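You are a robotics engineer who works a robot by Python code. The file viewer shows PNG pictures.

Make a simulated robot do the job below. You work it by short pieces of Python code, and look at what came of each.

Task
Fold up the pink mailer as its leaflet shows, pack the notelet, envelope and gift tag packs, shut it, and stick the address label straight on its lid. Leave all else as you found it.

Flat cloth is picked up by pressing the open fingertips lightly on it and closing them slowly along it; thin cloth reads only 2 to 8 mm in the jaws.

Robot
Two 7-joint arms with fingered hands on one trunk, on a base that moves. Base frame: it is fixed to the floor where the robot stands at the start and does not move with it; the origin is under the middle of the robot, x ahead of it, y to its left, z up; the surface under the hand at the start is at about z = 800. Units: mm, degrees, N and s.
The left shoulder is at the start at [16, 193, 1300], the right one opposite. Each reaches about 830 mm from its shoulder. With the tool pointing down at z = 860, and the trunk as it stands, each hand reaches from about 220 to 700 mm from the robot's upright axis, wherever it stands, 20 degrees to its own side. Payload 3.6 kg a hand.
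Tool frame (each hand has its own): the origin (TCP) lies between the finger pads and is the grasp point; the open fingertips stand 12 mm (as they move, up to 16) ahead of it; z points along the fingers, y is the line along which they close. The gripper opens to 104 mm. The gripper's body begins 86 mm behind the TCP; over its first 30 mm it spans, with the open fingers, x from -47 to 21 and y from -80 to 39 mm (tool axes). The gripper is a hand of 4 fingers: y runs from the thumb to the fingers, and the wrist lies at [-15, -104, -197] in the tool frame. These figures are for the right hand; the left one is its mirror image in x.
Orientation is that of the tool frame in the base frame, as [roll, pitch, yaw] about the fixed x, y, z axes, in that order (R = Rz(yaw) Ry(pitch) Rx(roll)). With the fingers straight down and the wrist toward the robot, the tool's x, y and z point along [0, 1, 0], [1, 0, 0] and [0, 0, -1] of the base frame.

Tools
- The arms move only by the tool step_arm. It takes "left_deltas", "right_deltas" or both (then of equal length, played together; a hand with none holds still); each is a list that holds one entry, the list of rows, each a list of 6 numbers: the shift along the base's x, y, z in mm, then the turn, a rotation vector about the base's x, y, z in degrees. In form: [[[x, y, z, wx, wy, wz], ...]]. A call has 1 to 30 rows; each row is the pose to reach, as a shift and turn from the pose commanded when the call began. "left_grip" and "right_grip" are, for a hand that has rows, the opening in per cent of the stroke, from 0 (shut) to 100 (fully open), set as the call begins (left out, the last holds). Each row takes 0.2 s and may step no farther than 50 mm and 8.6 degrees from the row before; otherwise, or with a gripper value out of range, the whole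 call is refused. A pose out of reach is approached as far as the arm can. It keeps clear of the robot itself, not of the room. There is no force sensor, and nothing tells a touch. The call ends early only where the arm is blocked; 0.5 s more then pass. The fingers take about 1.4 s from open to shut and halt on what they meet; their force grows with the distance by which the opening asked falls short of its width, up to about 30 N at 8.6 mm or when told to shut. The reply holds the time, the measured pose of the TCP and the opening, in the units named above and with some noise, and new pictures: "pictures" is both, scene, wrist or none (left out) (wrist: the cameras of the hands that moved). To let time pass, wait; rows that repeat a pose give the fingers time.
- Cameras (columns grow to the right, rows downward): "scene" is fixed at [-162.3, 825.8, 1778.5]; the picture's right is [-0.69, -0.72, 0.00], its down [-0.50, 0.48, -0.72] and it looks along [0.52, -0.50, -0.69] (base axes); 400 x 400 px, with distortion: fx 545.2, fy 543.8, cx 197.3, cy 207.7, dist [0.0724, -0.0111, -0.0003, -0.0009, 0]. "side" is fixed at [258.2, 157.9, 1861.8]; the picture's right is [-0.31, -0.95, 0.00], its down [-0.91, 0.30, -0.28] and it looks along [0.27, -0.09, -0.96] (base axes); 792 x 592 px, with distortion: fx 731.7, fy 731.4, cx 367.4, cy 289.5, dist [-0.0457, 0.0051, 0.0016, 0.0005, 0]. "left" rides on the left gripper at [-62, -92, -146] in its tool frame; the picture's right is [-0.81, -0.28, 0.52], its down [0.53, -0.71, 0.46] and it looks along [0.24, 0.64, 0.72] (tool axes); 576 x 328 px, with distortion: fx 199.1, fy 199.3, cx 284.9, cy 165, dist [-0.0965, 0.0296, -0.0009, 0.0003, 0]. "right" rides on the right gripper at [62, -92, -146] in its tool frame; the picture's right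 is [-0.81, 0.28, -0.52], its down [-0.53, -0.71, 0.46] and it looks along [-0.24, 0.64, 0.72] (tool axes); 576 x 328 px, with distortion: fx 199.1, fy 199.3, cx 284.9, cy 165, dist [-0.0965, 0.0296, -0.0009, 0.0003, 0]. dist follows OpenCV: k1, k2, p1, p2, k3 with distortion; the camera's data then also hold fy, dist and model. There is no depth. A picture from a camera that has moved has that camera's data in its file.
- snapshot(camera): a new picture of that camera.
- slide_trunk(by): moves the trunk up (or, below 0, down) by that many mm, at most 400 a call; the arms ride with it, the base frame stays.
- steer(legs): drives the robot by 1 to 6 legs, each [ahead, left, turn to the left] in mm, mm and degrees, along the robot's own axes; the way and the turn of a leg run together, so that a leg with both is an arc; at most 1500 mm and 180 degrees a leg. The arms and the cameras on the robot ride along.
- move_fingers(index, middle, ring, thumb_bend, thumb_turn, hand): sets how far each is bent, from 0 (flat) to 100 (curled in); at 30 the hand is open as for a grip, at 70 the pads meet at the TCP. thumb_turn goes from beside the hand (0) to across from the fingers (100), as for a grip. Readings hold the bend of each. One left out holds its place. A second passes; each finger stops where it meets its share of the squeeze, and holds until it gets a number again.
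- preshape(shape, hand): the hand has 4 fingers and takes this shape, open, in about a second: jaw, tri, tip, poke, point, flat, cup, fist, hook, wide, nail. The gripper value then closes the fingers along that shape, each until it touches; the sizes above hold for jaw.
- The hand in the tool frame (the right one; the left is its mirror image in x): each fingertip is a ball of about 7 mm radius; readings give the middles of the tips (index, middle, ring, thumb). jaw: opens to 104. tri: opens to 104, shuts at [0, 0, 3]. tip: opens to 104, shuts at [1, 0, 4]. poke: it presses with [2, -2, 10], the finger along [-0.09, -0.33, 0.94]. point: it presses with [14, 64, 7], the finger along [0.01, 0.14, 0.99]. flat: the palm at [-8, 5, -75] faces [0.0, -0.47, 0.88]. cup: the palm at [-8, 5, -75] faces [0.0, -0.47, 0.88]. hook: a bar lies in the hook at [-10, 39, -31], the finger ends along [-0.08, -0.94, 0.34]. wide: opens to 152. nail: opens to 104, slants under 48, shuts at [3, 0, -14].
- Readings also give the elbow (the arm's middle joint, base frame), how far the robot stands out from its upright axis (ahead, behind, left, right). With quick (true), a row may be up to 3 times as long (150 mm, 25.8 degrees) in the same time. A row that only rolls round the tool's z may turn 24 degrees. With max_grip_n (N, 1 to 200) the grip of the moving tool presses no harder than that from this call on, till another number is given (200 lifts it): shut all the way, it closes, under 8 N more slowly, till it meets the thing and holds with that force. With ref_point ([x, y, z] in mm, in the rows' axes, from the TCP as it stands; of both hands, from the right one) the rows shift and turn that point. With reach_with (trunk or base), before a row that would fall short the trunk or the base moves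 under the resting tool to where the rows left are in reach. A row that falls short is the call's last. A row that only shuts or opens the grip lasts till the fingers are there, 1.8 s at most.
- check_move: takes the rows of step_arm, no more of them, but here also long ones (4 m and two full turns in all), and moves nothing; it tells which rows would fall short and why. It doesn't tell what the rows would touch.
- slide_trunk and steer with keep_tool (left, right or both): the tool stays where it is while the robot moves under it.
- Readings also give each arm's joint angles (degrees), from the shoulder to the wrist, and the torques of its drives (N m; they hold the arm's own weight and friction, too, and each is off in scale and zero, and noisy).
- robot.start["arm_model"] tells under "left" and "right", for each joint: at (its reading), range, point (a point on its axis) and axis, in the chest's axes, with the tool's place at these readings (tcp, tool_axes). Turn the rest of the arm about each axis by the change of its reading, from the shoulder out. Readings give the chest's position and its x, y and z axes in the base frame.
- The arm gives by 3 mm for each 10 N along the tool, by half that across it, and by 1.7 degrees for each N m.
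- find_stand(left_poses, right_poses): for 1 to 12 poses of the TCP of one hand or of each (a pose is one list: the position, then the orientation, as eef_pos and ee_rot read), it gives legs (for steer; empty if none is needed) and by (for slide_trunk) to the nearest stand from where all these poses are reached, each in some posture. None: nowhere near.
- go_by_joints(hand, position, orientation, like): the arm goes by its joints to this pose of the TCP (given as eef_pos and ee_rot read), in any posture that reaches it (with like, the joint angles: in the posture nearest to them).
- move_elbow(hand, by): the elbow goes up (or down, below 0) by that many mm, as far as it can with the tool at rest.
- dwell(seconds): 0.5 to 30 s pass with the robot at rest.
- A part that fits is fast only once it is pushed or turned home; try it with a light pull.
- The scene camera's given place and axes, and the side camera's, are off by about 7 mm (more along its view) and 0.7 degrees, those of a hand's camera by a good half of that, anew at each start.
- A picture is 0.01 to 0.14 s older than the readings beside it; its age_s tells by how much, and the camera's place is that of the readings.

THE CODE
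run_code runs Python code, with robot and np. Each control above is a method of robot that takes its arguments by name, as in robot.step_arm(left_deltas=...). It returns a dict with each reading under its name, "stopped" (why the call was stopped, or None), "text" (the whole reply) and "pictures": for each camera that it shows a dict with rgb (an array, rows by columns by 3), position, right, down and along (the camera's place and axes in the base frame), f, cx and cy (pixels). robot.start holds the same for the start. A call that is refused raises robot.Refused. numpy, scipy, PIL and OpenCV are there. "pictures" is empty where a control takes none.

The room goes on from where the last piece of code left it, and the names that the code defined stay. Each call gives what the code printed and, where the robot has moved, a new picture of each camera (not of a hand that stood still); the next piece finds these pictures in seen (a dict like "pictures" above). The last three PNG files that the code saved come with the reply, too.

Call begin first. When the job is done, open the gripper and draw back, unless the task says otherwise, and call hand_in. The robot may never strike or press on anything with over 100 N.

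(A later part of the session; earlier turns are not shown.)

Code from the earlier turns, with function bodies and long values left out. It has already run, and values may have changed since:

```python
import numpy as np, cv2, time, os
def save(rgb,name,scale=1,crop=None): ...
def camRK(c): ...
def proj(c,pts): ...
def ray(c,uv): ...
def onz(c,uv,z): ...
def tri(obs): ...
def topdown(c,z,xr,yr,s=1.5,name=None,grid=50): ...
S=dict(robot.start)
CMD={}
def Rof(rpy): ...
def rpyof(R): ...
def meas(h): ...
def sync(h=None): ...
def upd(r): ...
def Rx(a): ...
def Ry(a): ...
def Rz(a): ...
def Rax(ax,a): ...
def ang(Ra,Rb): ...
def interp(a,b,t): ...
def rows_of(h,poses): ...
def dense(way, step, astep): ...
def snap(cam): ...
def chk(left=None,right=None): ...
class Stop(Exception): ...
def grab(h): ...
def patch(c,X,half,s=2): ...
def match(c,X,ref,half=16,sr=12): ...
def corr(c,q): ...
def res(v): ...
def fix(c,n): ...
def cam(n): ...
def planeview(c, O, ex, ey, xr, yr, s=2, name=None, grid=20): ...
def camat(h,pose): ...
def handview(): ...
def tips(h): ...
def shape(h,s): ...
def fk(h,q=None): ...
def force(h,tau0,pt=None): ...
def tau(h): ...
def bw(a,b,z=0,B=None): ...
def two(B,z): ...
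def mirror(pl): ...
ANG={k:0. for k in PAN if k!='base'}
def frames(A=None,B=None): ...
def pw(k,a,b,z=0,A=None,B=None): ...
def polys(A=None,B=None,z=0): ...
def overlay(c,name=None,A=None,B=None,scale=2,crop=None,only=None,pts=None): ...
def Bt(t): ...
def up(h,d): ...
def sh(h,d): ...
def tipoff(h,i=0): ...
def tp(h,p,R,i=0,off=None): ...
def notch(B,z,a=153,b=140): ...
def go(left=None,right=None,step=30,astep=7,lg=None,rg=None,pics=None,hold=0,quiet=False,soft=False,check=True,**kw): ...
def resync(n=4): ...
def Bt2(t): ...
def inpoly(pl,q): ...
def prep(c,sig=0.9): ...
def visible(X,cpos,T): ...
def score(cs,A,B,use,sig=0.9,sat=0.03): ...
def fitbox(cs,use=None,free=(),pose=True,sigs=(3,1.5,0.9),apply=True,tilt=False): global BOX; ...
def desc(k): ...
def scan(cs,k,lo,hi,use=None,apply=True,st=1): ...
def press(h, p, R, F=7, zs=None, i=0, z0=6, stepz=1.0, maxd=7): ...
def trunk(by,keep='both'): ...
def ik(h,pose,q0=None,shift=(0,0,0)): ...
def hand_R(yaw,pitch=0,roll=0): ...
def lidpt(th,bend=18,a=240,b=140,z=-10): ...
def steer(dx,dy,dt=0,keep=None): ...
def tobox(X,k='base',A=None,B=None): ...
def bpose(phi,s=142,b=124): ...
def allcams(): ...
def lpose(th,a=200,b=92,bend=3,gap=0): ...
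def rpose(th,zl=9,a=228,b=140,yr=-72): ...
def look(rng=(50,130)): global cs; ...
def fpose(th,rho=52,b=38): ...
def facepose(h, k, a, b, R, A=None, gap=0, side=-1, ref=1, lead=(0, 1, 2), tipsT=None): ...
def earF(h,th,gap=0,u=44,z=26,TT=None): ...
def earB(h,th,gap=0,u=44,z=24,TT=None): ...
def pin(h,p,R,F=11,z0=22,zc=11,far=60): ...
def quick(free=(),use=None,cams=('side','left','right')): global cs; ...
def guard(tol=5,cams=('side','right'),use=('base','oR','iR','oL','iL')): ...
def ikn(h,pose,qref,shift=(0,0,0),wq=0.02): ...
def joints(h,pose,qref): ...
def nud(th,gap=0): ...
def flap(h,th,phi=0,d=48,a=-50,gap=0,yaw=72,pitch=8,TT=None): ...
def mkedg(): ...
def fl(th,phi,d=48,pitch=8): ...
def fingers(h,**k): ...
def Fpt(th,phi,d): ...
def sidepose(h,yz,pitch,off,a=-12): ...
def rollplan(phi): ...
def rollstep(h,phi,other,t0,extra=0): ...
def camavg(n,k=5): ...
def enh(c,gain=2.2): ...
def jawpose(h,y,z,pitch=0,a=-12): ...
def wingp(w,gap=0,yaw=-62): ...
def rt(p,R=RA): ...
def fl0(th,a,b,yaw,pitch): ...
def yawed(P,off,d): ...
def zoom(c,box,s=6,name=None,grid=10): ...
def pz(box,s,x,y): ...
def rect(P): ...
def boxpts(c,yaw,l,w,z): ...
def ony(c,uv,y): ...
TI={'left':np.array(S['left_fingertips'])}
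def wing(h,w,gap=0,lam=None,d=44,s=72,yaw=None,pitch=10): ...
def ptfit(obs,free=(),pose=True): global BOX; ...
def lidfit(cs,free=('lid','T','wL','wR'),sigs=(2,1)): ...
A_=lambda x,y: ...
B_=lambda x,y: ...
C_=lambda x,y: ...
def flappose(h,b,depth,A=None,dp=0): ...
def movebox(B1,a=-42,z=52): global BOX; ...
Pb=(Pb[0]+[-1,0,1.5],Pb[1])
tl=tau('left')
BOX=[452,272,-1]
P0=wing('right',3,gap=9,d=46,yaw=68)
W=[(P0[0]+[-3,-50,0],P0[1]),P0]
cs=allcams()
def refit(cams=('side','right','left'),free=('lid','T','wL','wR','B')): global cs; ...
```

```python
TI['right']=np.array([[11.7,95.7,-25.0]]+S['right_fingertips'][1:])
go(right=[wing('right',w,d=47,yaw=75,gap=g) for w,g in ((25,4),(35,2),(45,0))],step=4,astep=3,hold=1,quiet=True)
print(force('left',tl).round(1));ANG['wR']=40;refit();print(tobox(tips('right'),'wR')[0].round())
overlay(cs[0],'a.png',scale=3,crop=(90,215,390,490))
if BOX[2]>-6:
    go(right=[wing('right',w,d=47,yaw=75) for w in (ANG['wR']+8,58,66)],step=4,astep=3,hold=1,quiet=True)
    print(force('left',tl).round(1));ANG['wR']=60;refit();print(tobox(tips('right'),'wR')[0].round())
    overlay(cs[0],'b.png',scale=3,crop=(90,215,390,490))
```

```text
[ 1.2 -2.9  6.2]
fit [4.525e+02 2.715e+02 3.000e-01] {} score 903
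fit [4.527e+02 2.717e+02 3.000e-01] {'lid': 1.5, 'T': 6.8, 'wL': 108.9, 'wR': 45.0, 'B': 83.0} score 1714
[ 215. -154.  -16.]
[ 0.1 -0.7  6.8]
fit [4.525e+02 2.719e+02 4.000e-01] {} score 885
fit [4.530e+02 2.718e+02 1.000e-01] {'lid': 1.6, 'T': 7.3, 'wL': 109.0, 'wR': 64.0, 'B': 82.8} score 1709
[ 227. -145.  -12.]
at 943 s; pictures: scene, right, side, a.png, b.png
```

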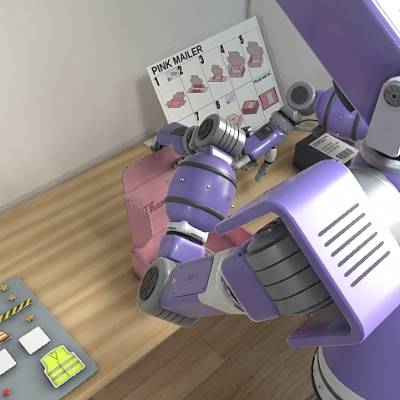

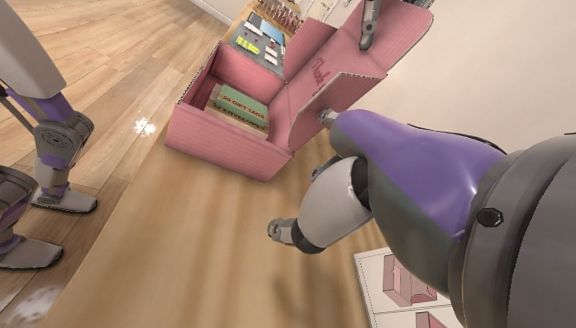

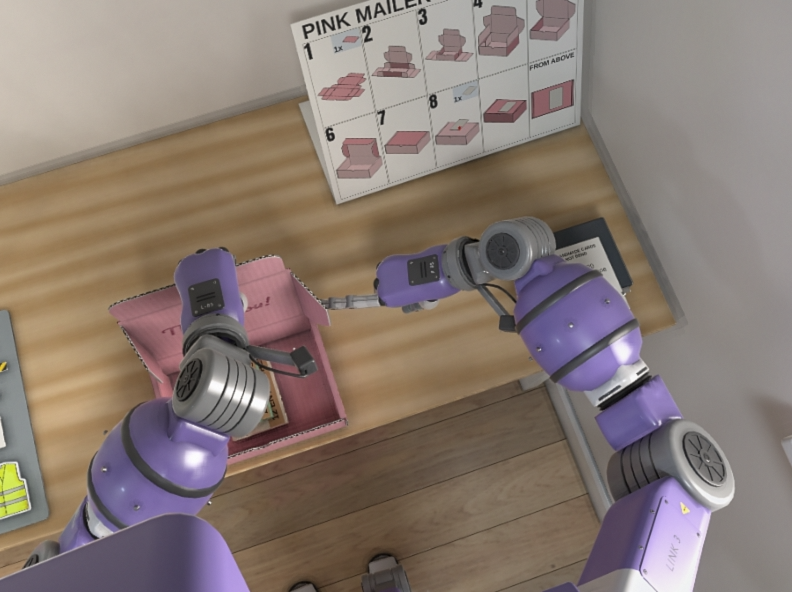

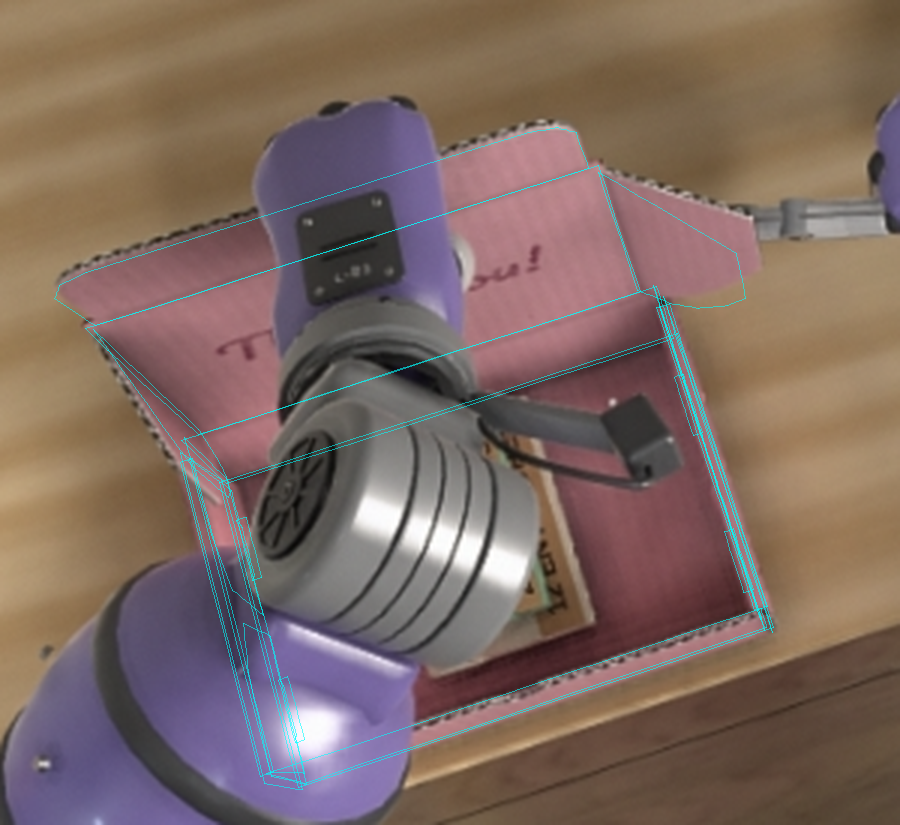

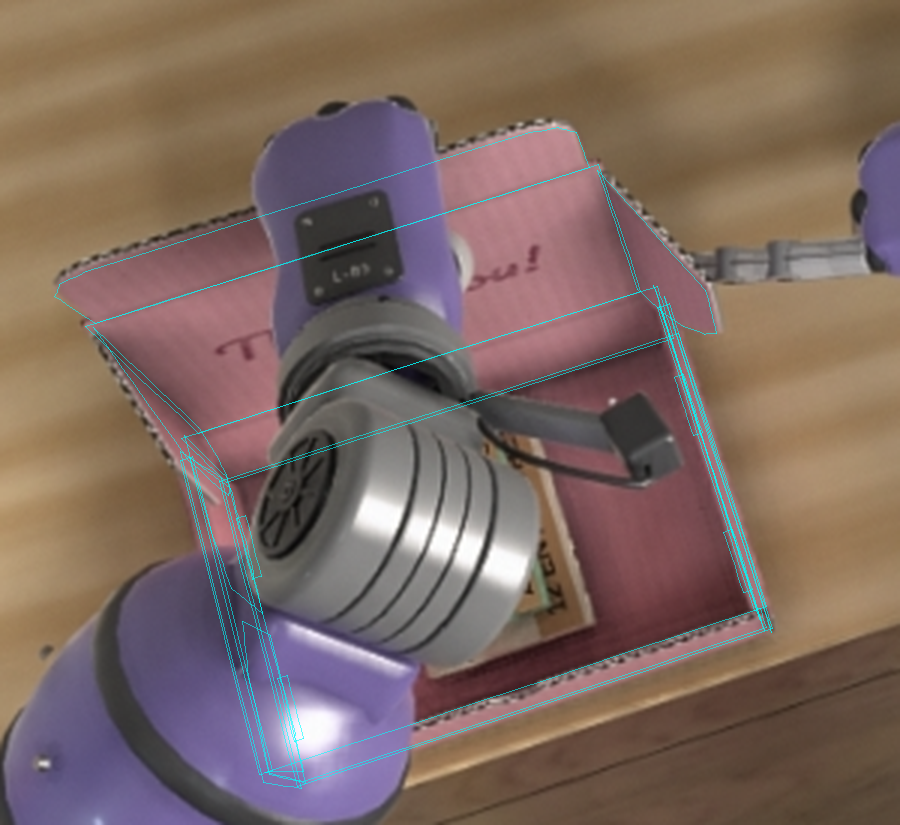

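```python
go(right=[wing('right',w,d=46) for w in (75,88,100)],step=5,astep=3,quiet=True,hold=1)
ANG['wR']=97;refit();print(tobox(tips('right'),'wR')[0].round(),force('left',tl).round(1))
go(right=[wing('right',w,d=45) for w in (112,124,132,138)],step=4,astep=3,quiet=True,hold=2)
sd=cam('side');lc=cam('left');print(force('left',tl).round(1))
go(right=[wing('right',w,d=45) for w in (125,110,95)]+[wing('right',85,d=45,gap=18)],step=6,astep=3,quiet=True,hold=2)
scan([sd,lc],'wR',115,150)
overlay(sd,'a.png',scale=3,crop=(90,215,390,490))
ANG['wR']=92;refit()
overlay(cs[0],'b.png',scale=3,crop=(90,215,390,490));overlay(cs[2],'c.png',scale=2)
```

```text
fit [454.3 271.9   0. ] {} score 858
fit [454.  272.5  -0. ] {'lid': 0.8, 'T': 10.2, 'wL': 108.7, 'wR': 95.9, 'B': 83.1} score 1621
[ 217. -153.   -8.] [ 1.7 -1.6  5.6]
[3.  1.9 5.9]
scan wR [(131.0, 83.0), (150.0, 62.5)]
fit [458.2 266.    4.6] {} score 882
fit [458.7 266.9   3.7] {'lid': 3.7, 'T': 6.4, 'wL': 107.8, 'wR': 98.8, 'B': 83.2} score 1694
at 952 s; pictures: scene, right, side, a.png, b.png, c.png
```

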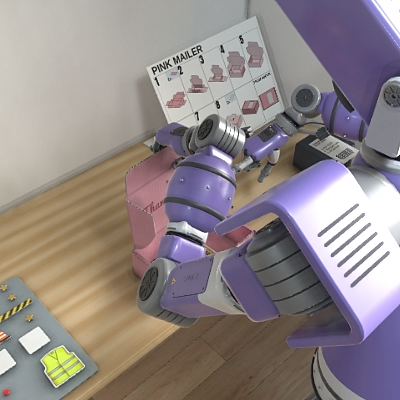

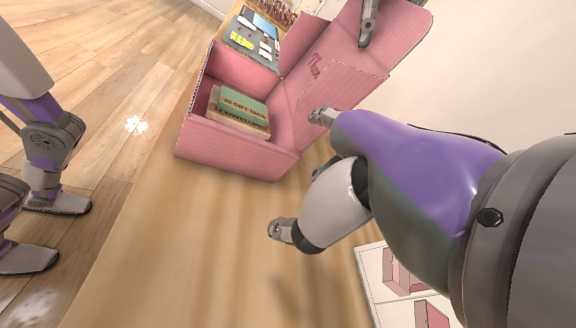

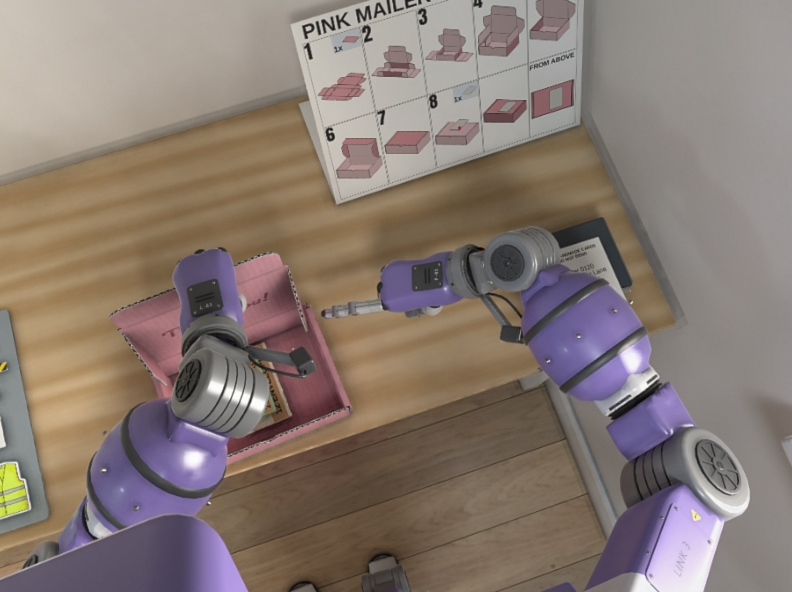

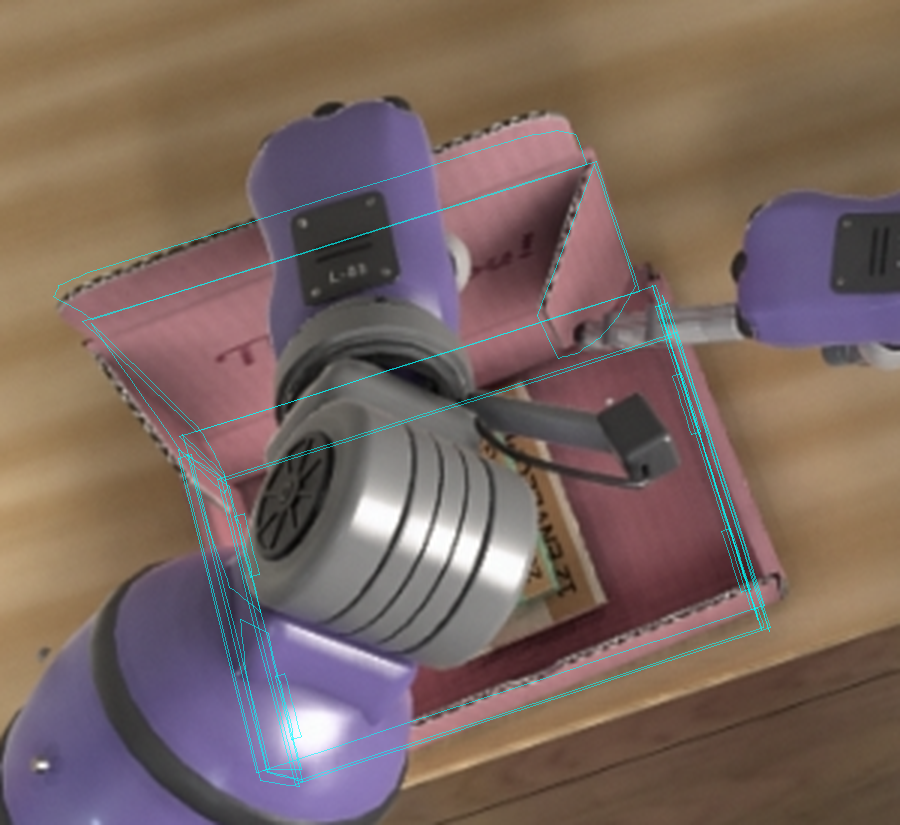

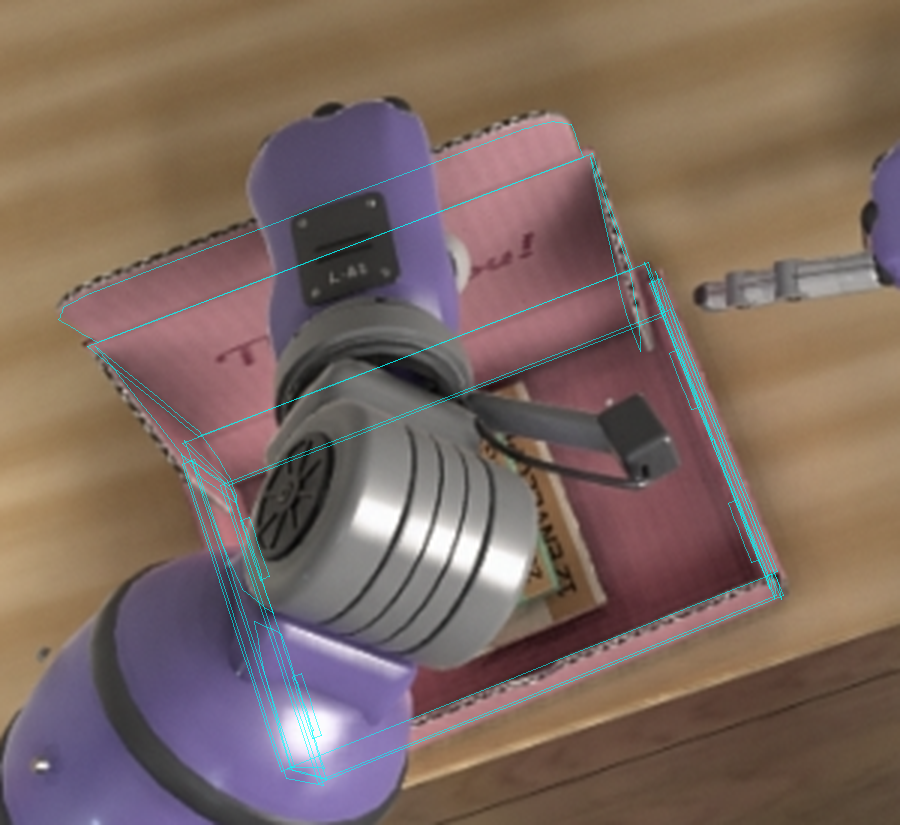

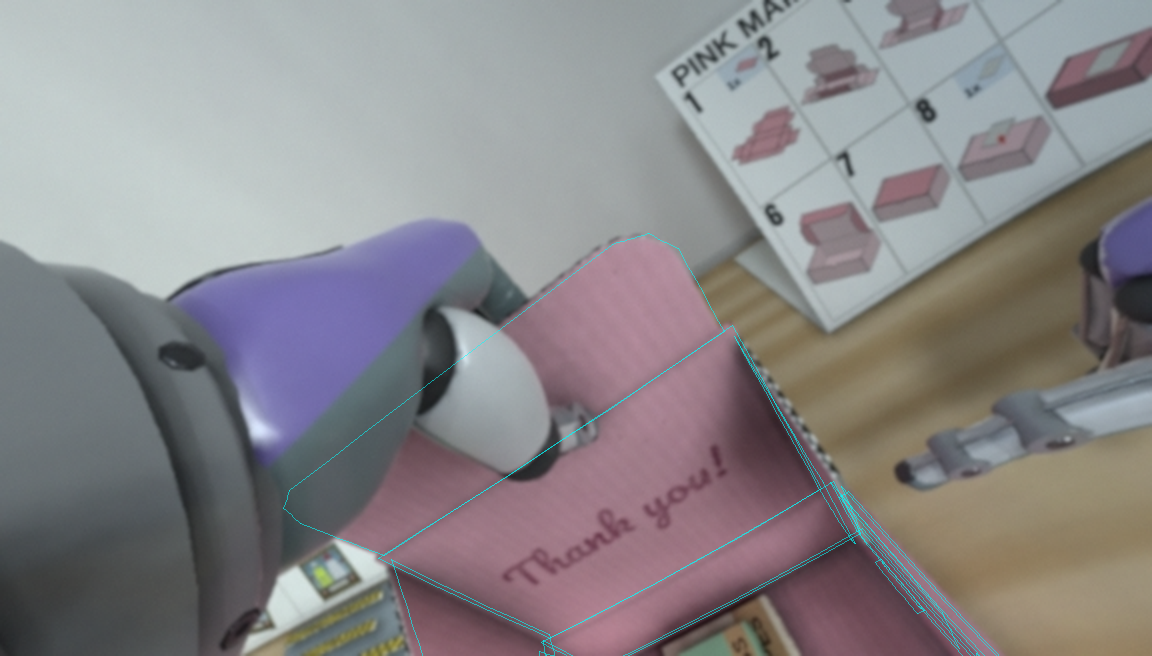

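```python
ANG.update(wR=96,wL=105)
def nudge(w,gap=0): return facepose('right','wL',147+92,107+48,hand_R(BOX[2]+42,24),{'wL':w},gap,side=1,ref=0,lead=(0,),tipsT=TI['right'])
Pn0=nudge(105,14);Rn=Pn0[1]
p,R=CMD['right']
Wn=[(p+[-75,-10,15],hand_R(60,16)),(Pn0[0]+Rz(BOX[2])@np.array([-75,-150,5]),Rn),(Pn0[0]+Rz(BOX[2])@np.array([-40,-30,3]),Rn),Pn0]
for P in Wn+[nudge(90)]:
    print(tobox(P[0]+TI['right']@P[1].T).round().tolist(),'wrist',(P[0]+P[1]@np.array([-15,-104,-197])).round())
print(chk(right=Wn+[nudge(90)])[:300])
pl,Rl_=meas('left');print('L wrist',(pl+Rl_@np.array([15,-104,-197])).round(),'L cam',(pl+Rl_@np.array([-62,-92,-146])).round(),S['left_elbow'])
```

```text
[[-22.0, -150.0, 169.0], [-64.0, -252.0, 172.0], [-54.0, -264.0, 176.0], [-70.0, -243.0, 110.0]] wrist [ 350. -105. 1083.]
[[-26.0, -77.0, 168.0], [-91.0, -165.0, 156.0], [-85.0, -179.0, 159.0], [-88.0, -149.0, 95.0]] wrist [ 281.  -11. 1047.]
[[9.0, 43.0, 166.0], [-56.0, -45.0, 154.0], [-50.0, -59.0, 157.0], [-53.0, -29.0, 93.0]] wrist [ 308.  111. 1045.]
[[49.0, 73.0, 163.0], [-16.0, -15.0, 151.0], [-10.0, -29.0, 154.0], [-13.0, 1.0, 90.0]] wrist [ 346.  143. 1042.]
[[42.0, 99.0, 163.0], [-23.0, 11.0, 151.0], [-17.0, -4.0, 155.0], [-21.0, 27.0, 90.0]] wrist [ 337.  169. 1042.]
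every row is in reach
right fingertips at the last pose, as now bent (base frame): [[493.0, 368.0, 966.0], [434.0, 276.0, 955.0], [441.0, 262.0, 958.0], [435.0, 291.0, 893.0]]
L wrist [ 399.  260. 1189.] L cam [ 424.  182. 1144.] [270.1, 485.6, 1066.8]
at 952 s; pictures: scene, side
```

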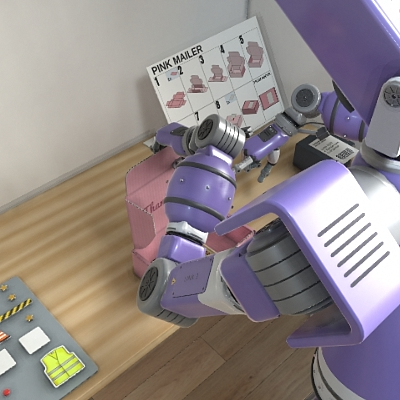

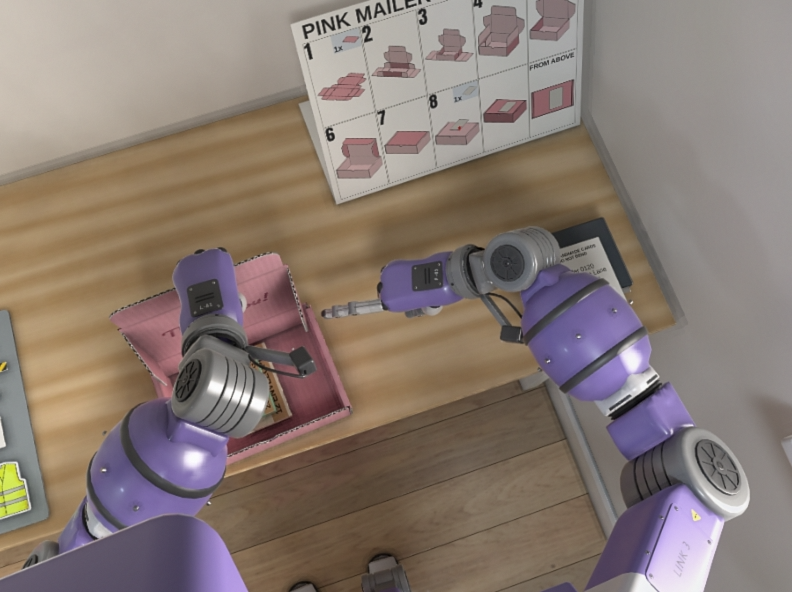

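```python
go(right=Wn,step=18,astep=4,hold=1)
go(right=[nudge(102),nudge(89)],step=3,hold=2);print(tobox(tips('right'),'wL')[0].round(),force('left',tl).round(1))
go(right=[nudge(104,8),Wn[2],Wn[1],(Wn[1][0]+[0,-80,20],hand_R(45,16))],step=15,astep=4,hold=1)
ANG['wL']=92;refit()
overlay(cs[0],'a.png',scale=3,crop=(90,215,390,490));overlay(cs[1],'b.png',scale=2)
```

```text
right at [457.3 279.2 904.3] err [-0.2 -0.2  0. ] aerr 0.3 w 105.9 q [ 13  20 -29 112  33 -44 -16]
right at [447.7 305.8 903.1] err [-0.5  0.5 -1.6] aerr 0.2 w 106.1 q [ 12  16 -31 112  27 -45 -14]
[237. 155.  -8.] [-0.2  2.4  7.3]
right at [391.8  43.9 928.4] err [-0.6 -0.9 -0.9] aerr 0.4 w 105.6 q [ -9  70 -13 121  77 -22 -26]
fit [457.3 266.    4.4] {} score 815
fit [456.7 265.4   4.6] {'lid': 3.6, 'T': 7.6, 'wL': 93.7, 'wR': 99.0, 'B': 82.5} score 1607
at 964 s; pictures: scene, right, side, a.png, b.png
```

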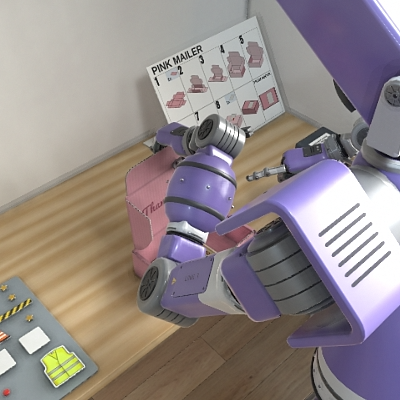

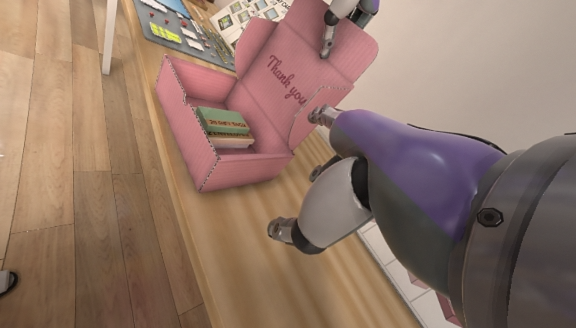

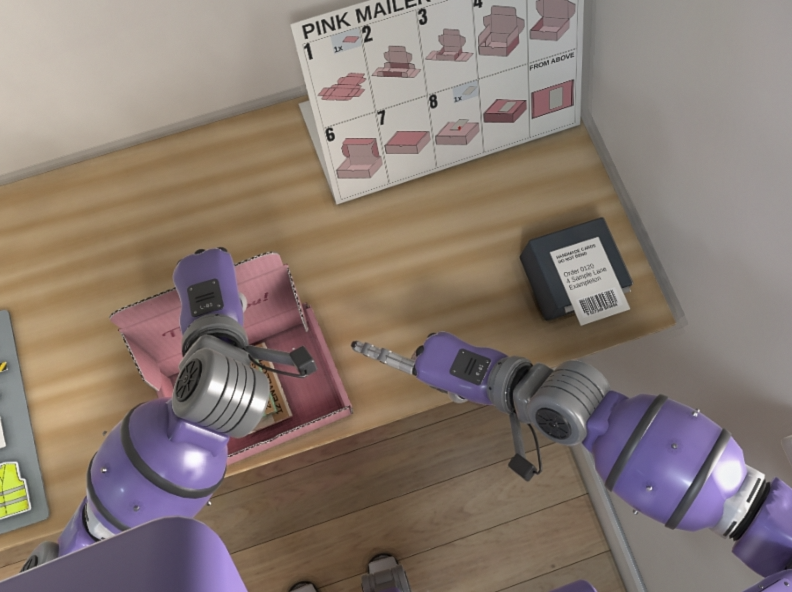

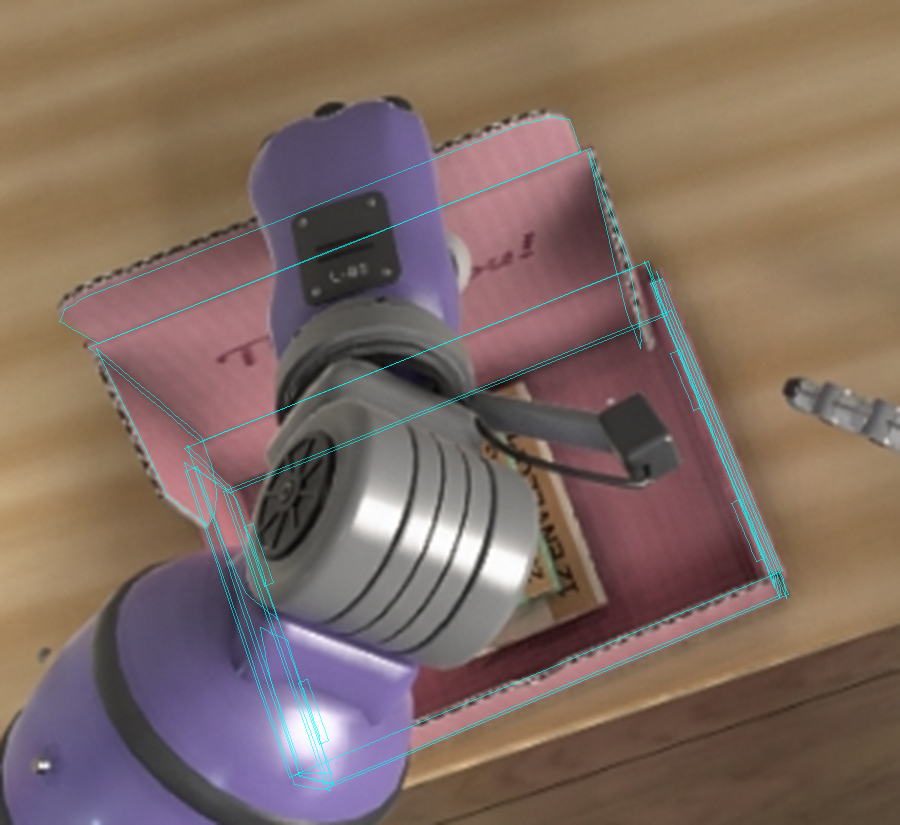

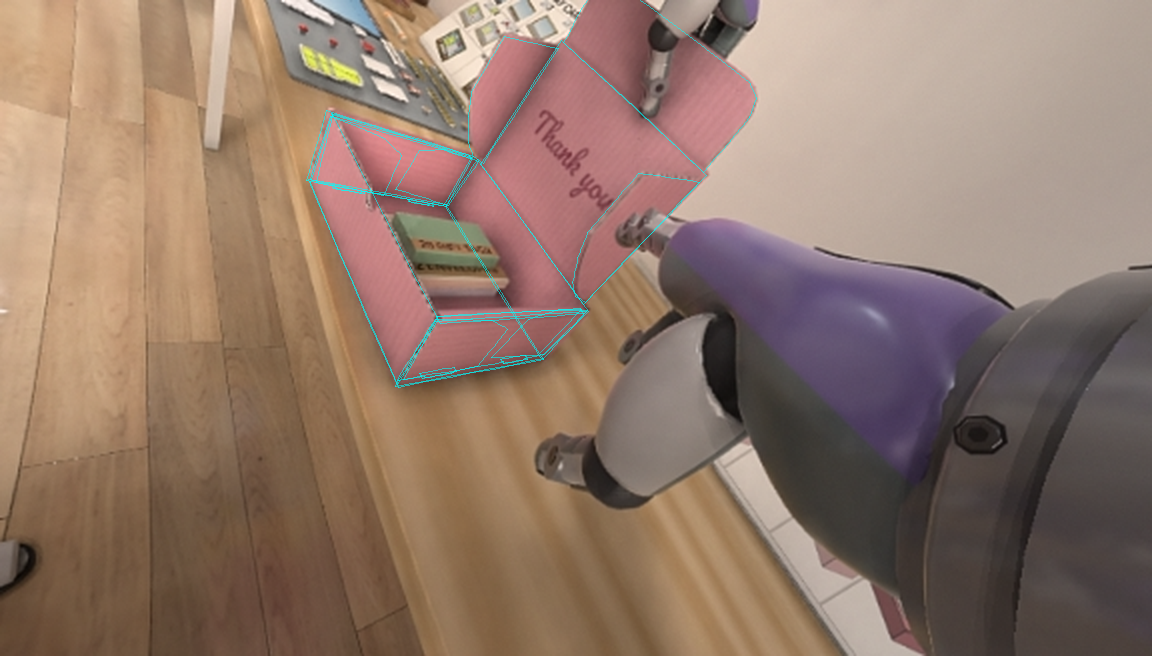

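```python
p,R=CMD['left']
go(left=(p+[0,0,6],R),step=2,quiet=True,hold=1)
go(left=(p+[0,0,6],R),lg=45,quiet=True,hold=4)
go(left=(p+[-3,20,90],R),step=12,quiet=True)
shape('left','tri');shape('right','jaw')
refit(cams=('side','right','scene'))
def chain(phi,dp,b=15,depth=46,tilt=-7):
    return flappose('left',b,depth,A={'T':phi,'lid':tilt-(ANG['B']-90)},dp=dp)
tl0=(ANG['B']-90)+ANG['lid'];print('lid tilt',tl0)
WC=[chain(f,d) for f,d in ((15,14),(30,12),(45,9),(60,5),(75,0),(90,-5),(102,-9),(112,-13))]
q=np.array(S['left_joint angles'])
for P in WC:
    q,e,el=ik('left',P,q);print(P[0].round(),q.round(),round(e,1),el.round(),'wrist',(P[0]+P[1]@np.array([15,-104,-197])).round())
print(chk(left=[flappose('left',15,46,dp=14)]+WC)[:300])
overlay(cs[0],'a.png',scale=3,crop=(90,215,390,490))
```

```text
fit [457.7 265.9   5.2] {} score 885
fit [457.9 265.2   5.1] {'lid': 4.5, 'T': 5.6, 'wL': 96.3, 'wR': 97.8, 'B': 81.9} score 1423
lid tilt -3.6577063101259
[ 555.  289. 1066.] [ 49.  14. -52. 114. -10. -94.  55.] 0.0 [ 273.  519. 1074.] wrist [ 384.  289. 1210.]
[ 543.  288. 1063.] [ 44.  18. -59. 118. -26. -88.  62.] 0.0 [ 248.  537. 1058.] wrist [ 344.  285. 1165.]
[ 533.  287. 1057.] [ 40.  20. -65. 117. -44. -82.  71.] 0.0 [ 226.  549. 1046.] wrist [ 317.  283. 1115.]
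[ 524.  286. 1048.] [ 37.  22. -70. 113. -60. -79.  81.] 0.0 [ 210.  555. 1039.] wrist [ 302.  282. 1065.]
[ 518.  286. 1038.] [ 36.  22. -74. 105. -75. -79.  92.] 0.0 [ 201.  554. 1034.] wrist [ 296.  281. 1015.]
[ 515.  285. 1026.] [ 35.  20. -78.  95. -88. -82. 103.] 0.0 [ 200.  545. 1031.] wrist [301. 281. 966.]
[ 515.  285. 1017.] [ 36.  17. -80.  84. -96. -86. 111.] 0.2 [ 204.  531. 1029.] wrist [311. 282. 927.]
[ 517.  285. 1009.] [  37.   14.  -81.   75. -101.  -91.  118.] 0.0 [ 208.  515. 1028.] wrist [323. 283. 898.]
every row is in reach
left fingertips at the last pose, as now bent (base frame): [[519.0, 275.0, 1067.0], [518.0, 293.0, 1068.0], [460.0, 304.0, 1000.0], [521.0, 284.0, 949.0]]
at 975 s; pictures: scene, right, left, side, a.png
```

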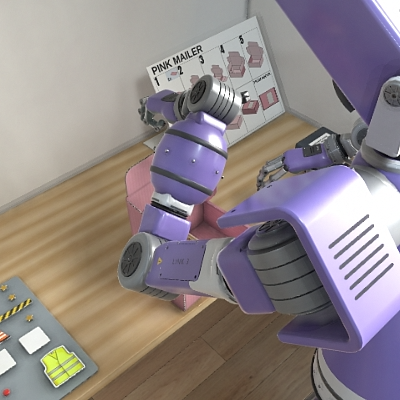

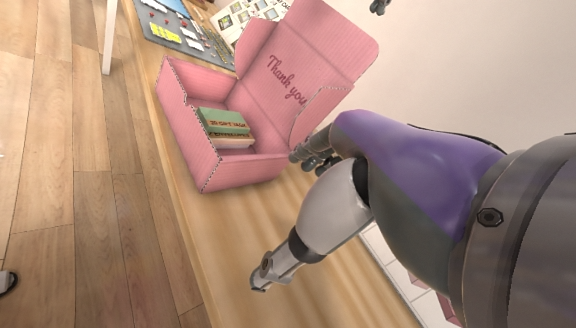

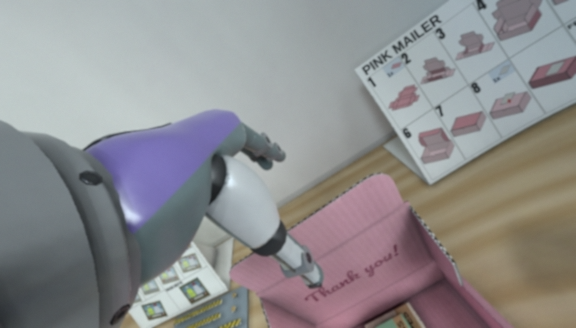

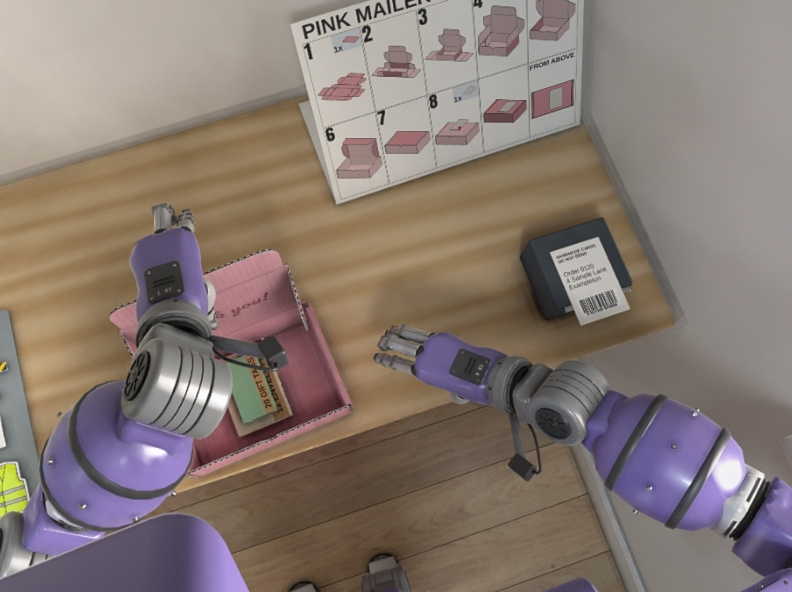

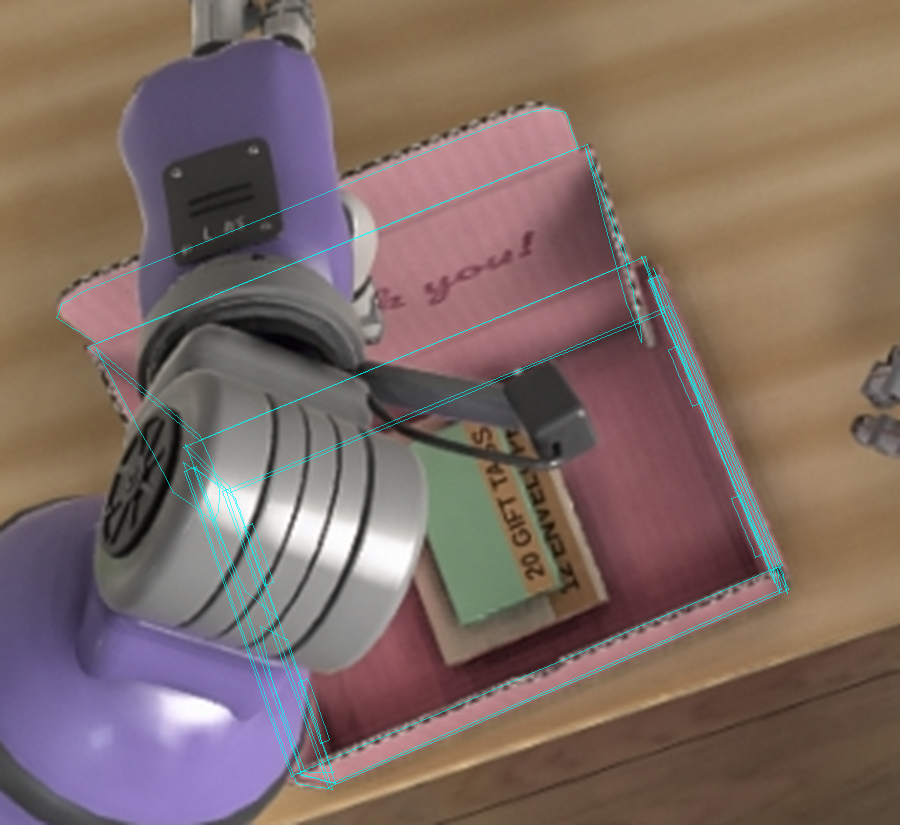

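```python
Rr=hand_R(BOX[2]+88,12)
go(right=[(bw(-55,-150,135),Rr),(bw(-52,-115.5,110),Rr)],rg=0,step=15,astep=4,hold=2)
tr=pin('right',bw(-52,-115.5,72),Rr,F=7,z0=22,zc=11)
print(tobox(tips('right')).round())
Pg=flappose('left',40,46,dp=14)
go(left=[(Pg[0]+[0,0,45],Pg[1]),Pg],lg=30,step=10,astep=3,hold=2)
print(tobox(tips('left'),'T').round().tolist());tl=tau('left')
go(left=Pg,lg=0,hold=5);print(tobox(tips('left'),'T').round().tolist(),force('left',tl).round(1))
refit();overlay(cs[0],'a.png',scale=3,crop=(90,215,390,490))
```

```text
right at [415.7 144.5 914. ] err [-0.5 -1.1  0.7] aerr 0.3 w 0.0 q [ 33  45 -36  99  94 -70 -70]
pin right z 6.0 [-1.2 -0.3  7.2]
[[ -61. -116.   79.]
 [ -43. -115.   79.]
 [ -26. -113.   83.]
 [ -53. -109.   85.]]
left at [ 549.7  312.2 1066.6] err [ 1.1 -1.2 -0.9] aerr 0.1 w 29.9 q [ 51  17 -48 116  -1 -98  53]
[[343.0, 29.0, -24.0], [344.0, 48.0, -25.0], [393.0, 64.0, 18.0], [334.0, 39.0, 19.0]]
left at [ 549.9  311.2 1066.1] err [ 1.3 -2.2 -1.4] aerr 0.1 w 0.0 q [ 51  17 -48 116  -1 -98  53]
[[339.0, 29.0, -8.0], [340.0, 46.0, -8.0], [403.0, 63.0, 19.0], [338.0, 38.0, 3.0]] [-0.7 -0.2 -3.3]
fit [458.8 265.8   5.2] {} score 755
fit [459.2 264.6   4.8] {'lid': 4.0, 'T': 4.7, 'wL': 92.9, 'wR': 97.6, 'B': 82.5} score 1275
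at 991 s; pictures: scene, right, left, side, a.png
```

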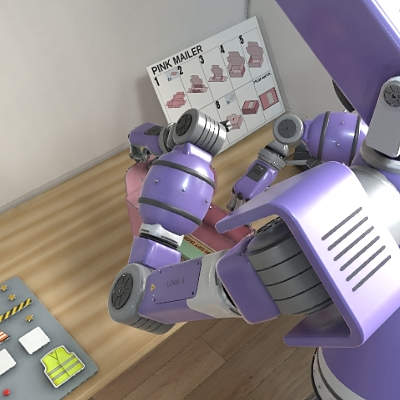

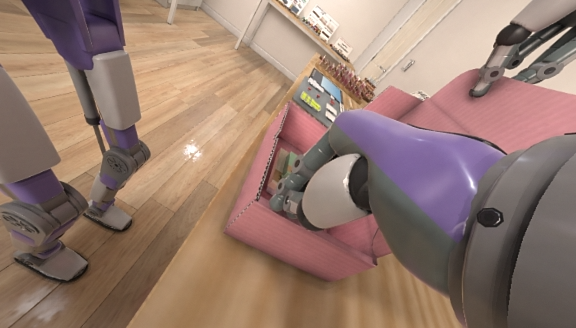

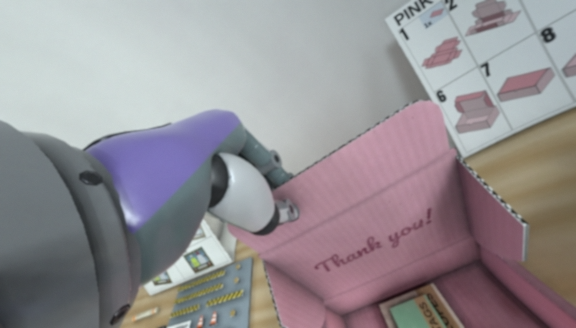

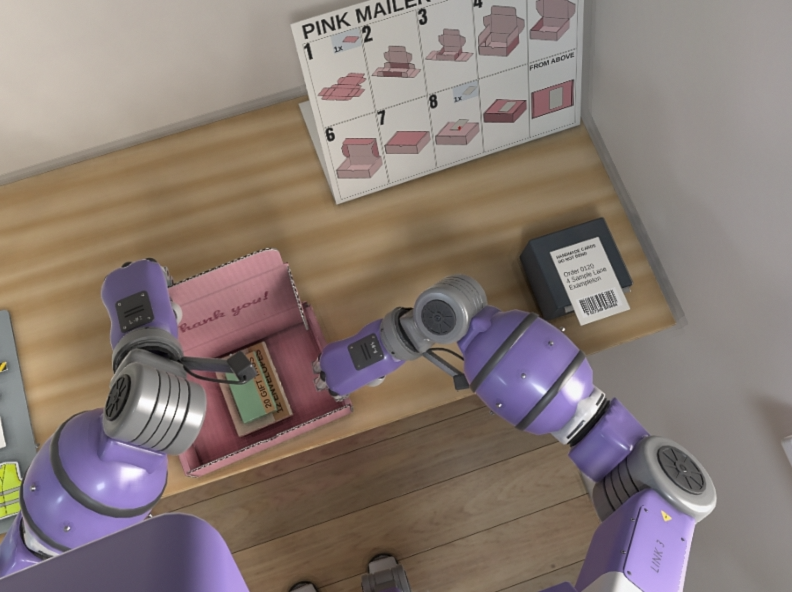

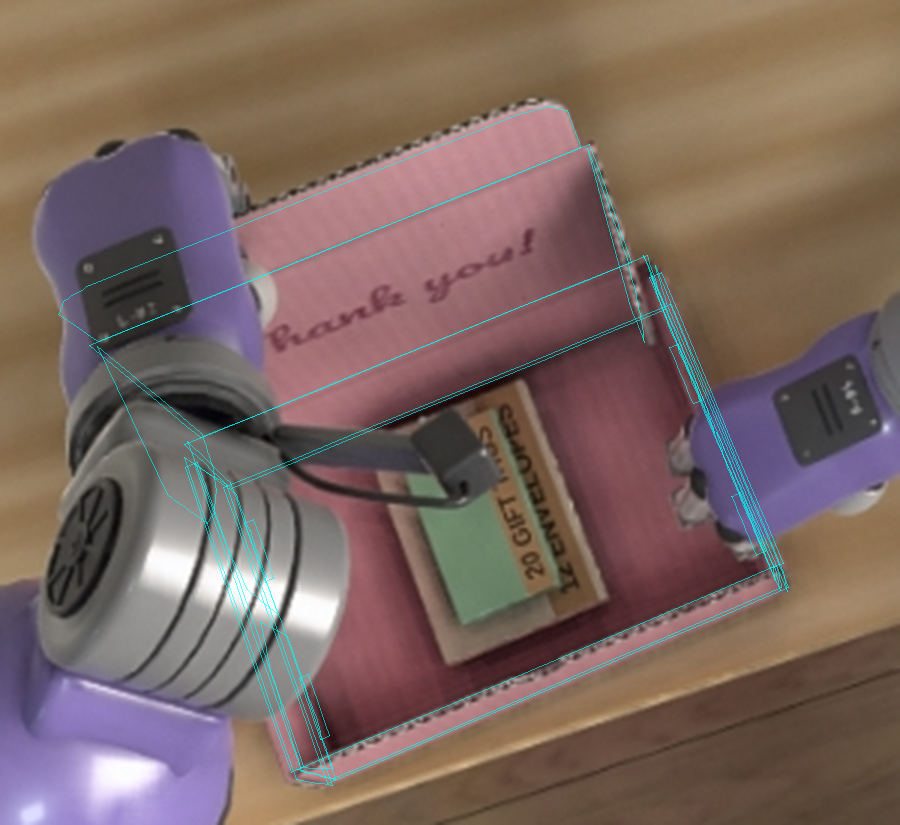

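```python
ch=lambda f,d,t:chain(f,d,b=39,depth=46,tilt=t)
go(left=[ch(15,14,-4),ch(25,13,-5),ch(35,11,-6),ch(47,8,-7),ch(60,4,-8)],step=4,astep=3,hold=1)
print(force('left',tl).round(1),force('right',tr).round(1))
ANG.update(T=58,lid=0);refit();print(tobox(tips('left'),'T').round().tolist())
overlay(cs[0],'a.png',scale=3,crop=(90,215,390,490));overlay(cs[1],'b.png',scale=2)
```

```text
left at [ 525.8  307.1 1054.9] err [-0.2 -2.3  6.1] aerr 0.7 w 0.0 q [ 36  25 -68 116 -56 -78  79]
[ 5.3 -1.6 10.8] [0.5 0.  6.9]
fit [460.7 264.6   4.5] {} score 539
fit [461.9 264.3   3.4] {'lid': 3.6, 'T': 55.1, 'wL': 93.6, 'wR': 98.5, 'B': 82.6} score 980
[[337.0, 31.0, -16.0], [337.0, 48.0, -15.0], [407.0, 62.0, 1.0], [338.0, 39.0, -5.0]]
at 994 s; pictures: scene, left, side, a.png, b.png
```

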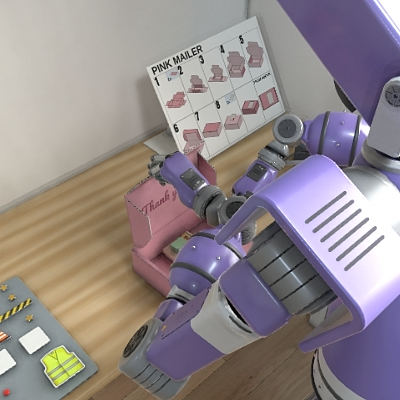

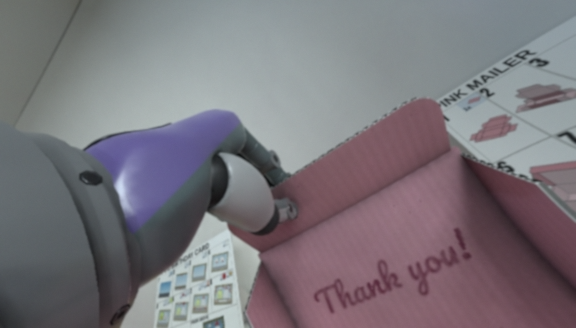

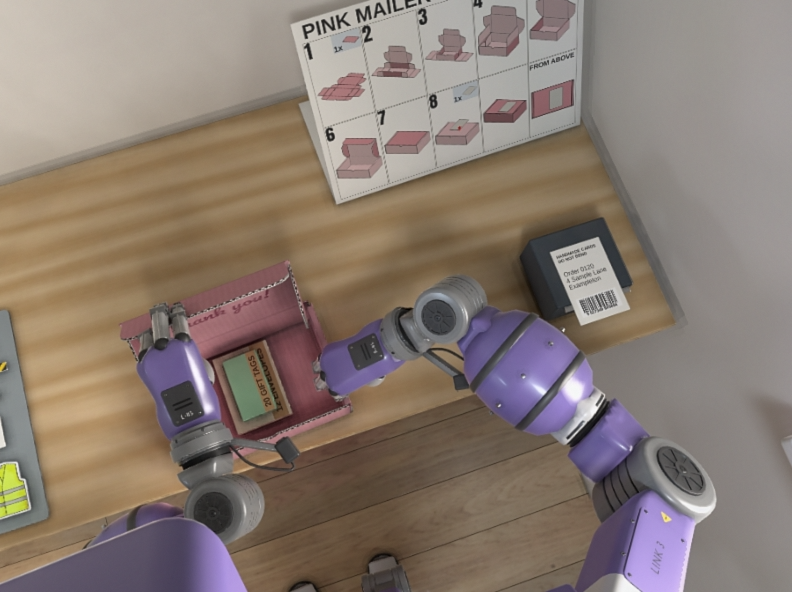

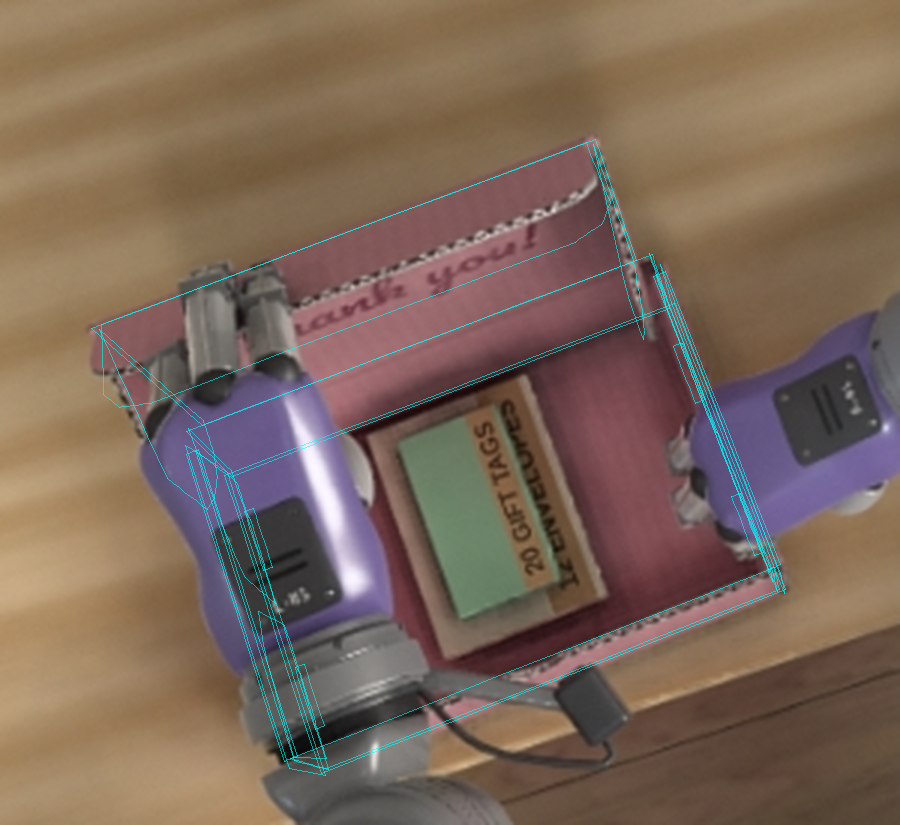

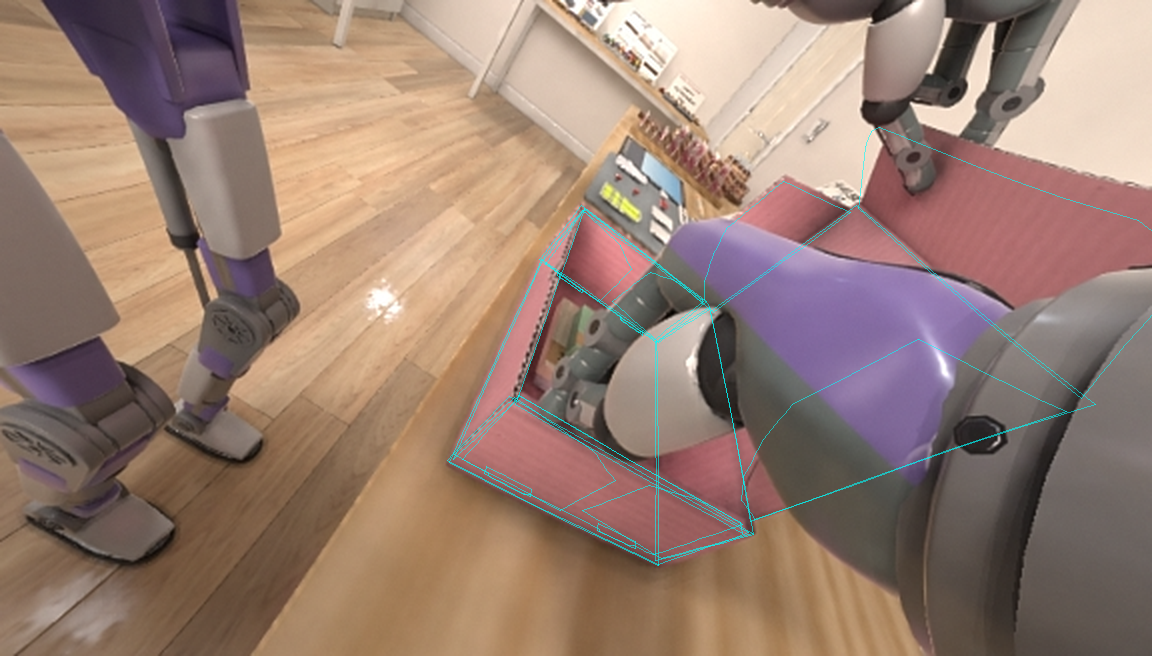

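```python
sd=camavg('side',2);lc=cam('left');rc=cam('right')
scan([sd,lc,rc],'T',25,70)
fitbox([sd,lc,rc],free=['lid','T','wL','wR','B'],pose=True,sigs=(1.5,1))
print(tobox(tips('left'),'T').round().tolist(),tobox(meas('left')[0],'T').round(1))
overlay(sd,'a.png',scale=3,crop=(90,215,390,490));overlay(lc,'b.png',scale=2)
```

```text
scan T [(41.0, 203.7), (25.0, 152.8), (54.0, 112.5), (61.0, 97.3)]
fit [462.1 264.    3.6] {'lid': 3.8, 'T': 40.9, 'wL': 87.5, 'wR': 98.8, 'B': 82.6} score 1091
[[339.0, 31.0, -6.0], [339.0, 48.0, -6.0], [402.0, 62.0, 27.0], [338.0, 39.0, 5.0]] [340.9  39.1   1.5]
at 994 s; pictures: a.png, b.png
```

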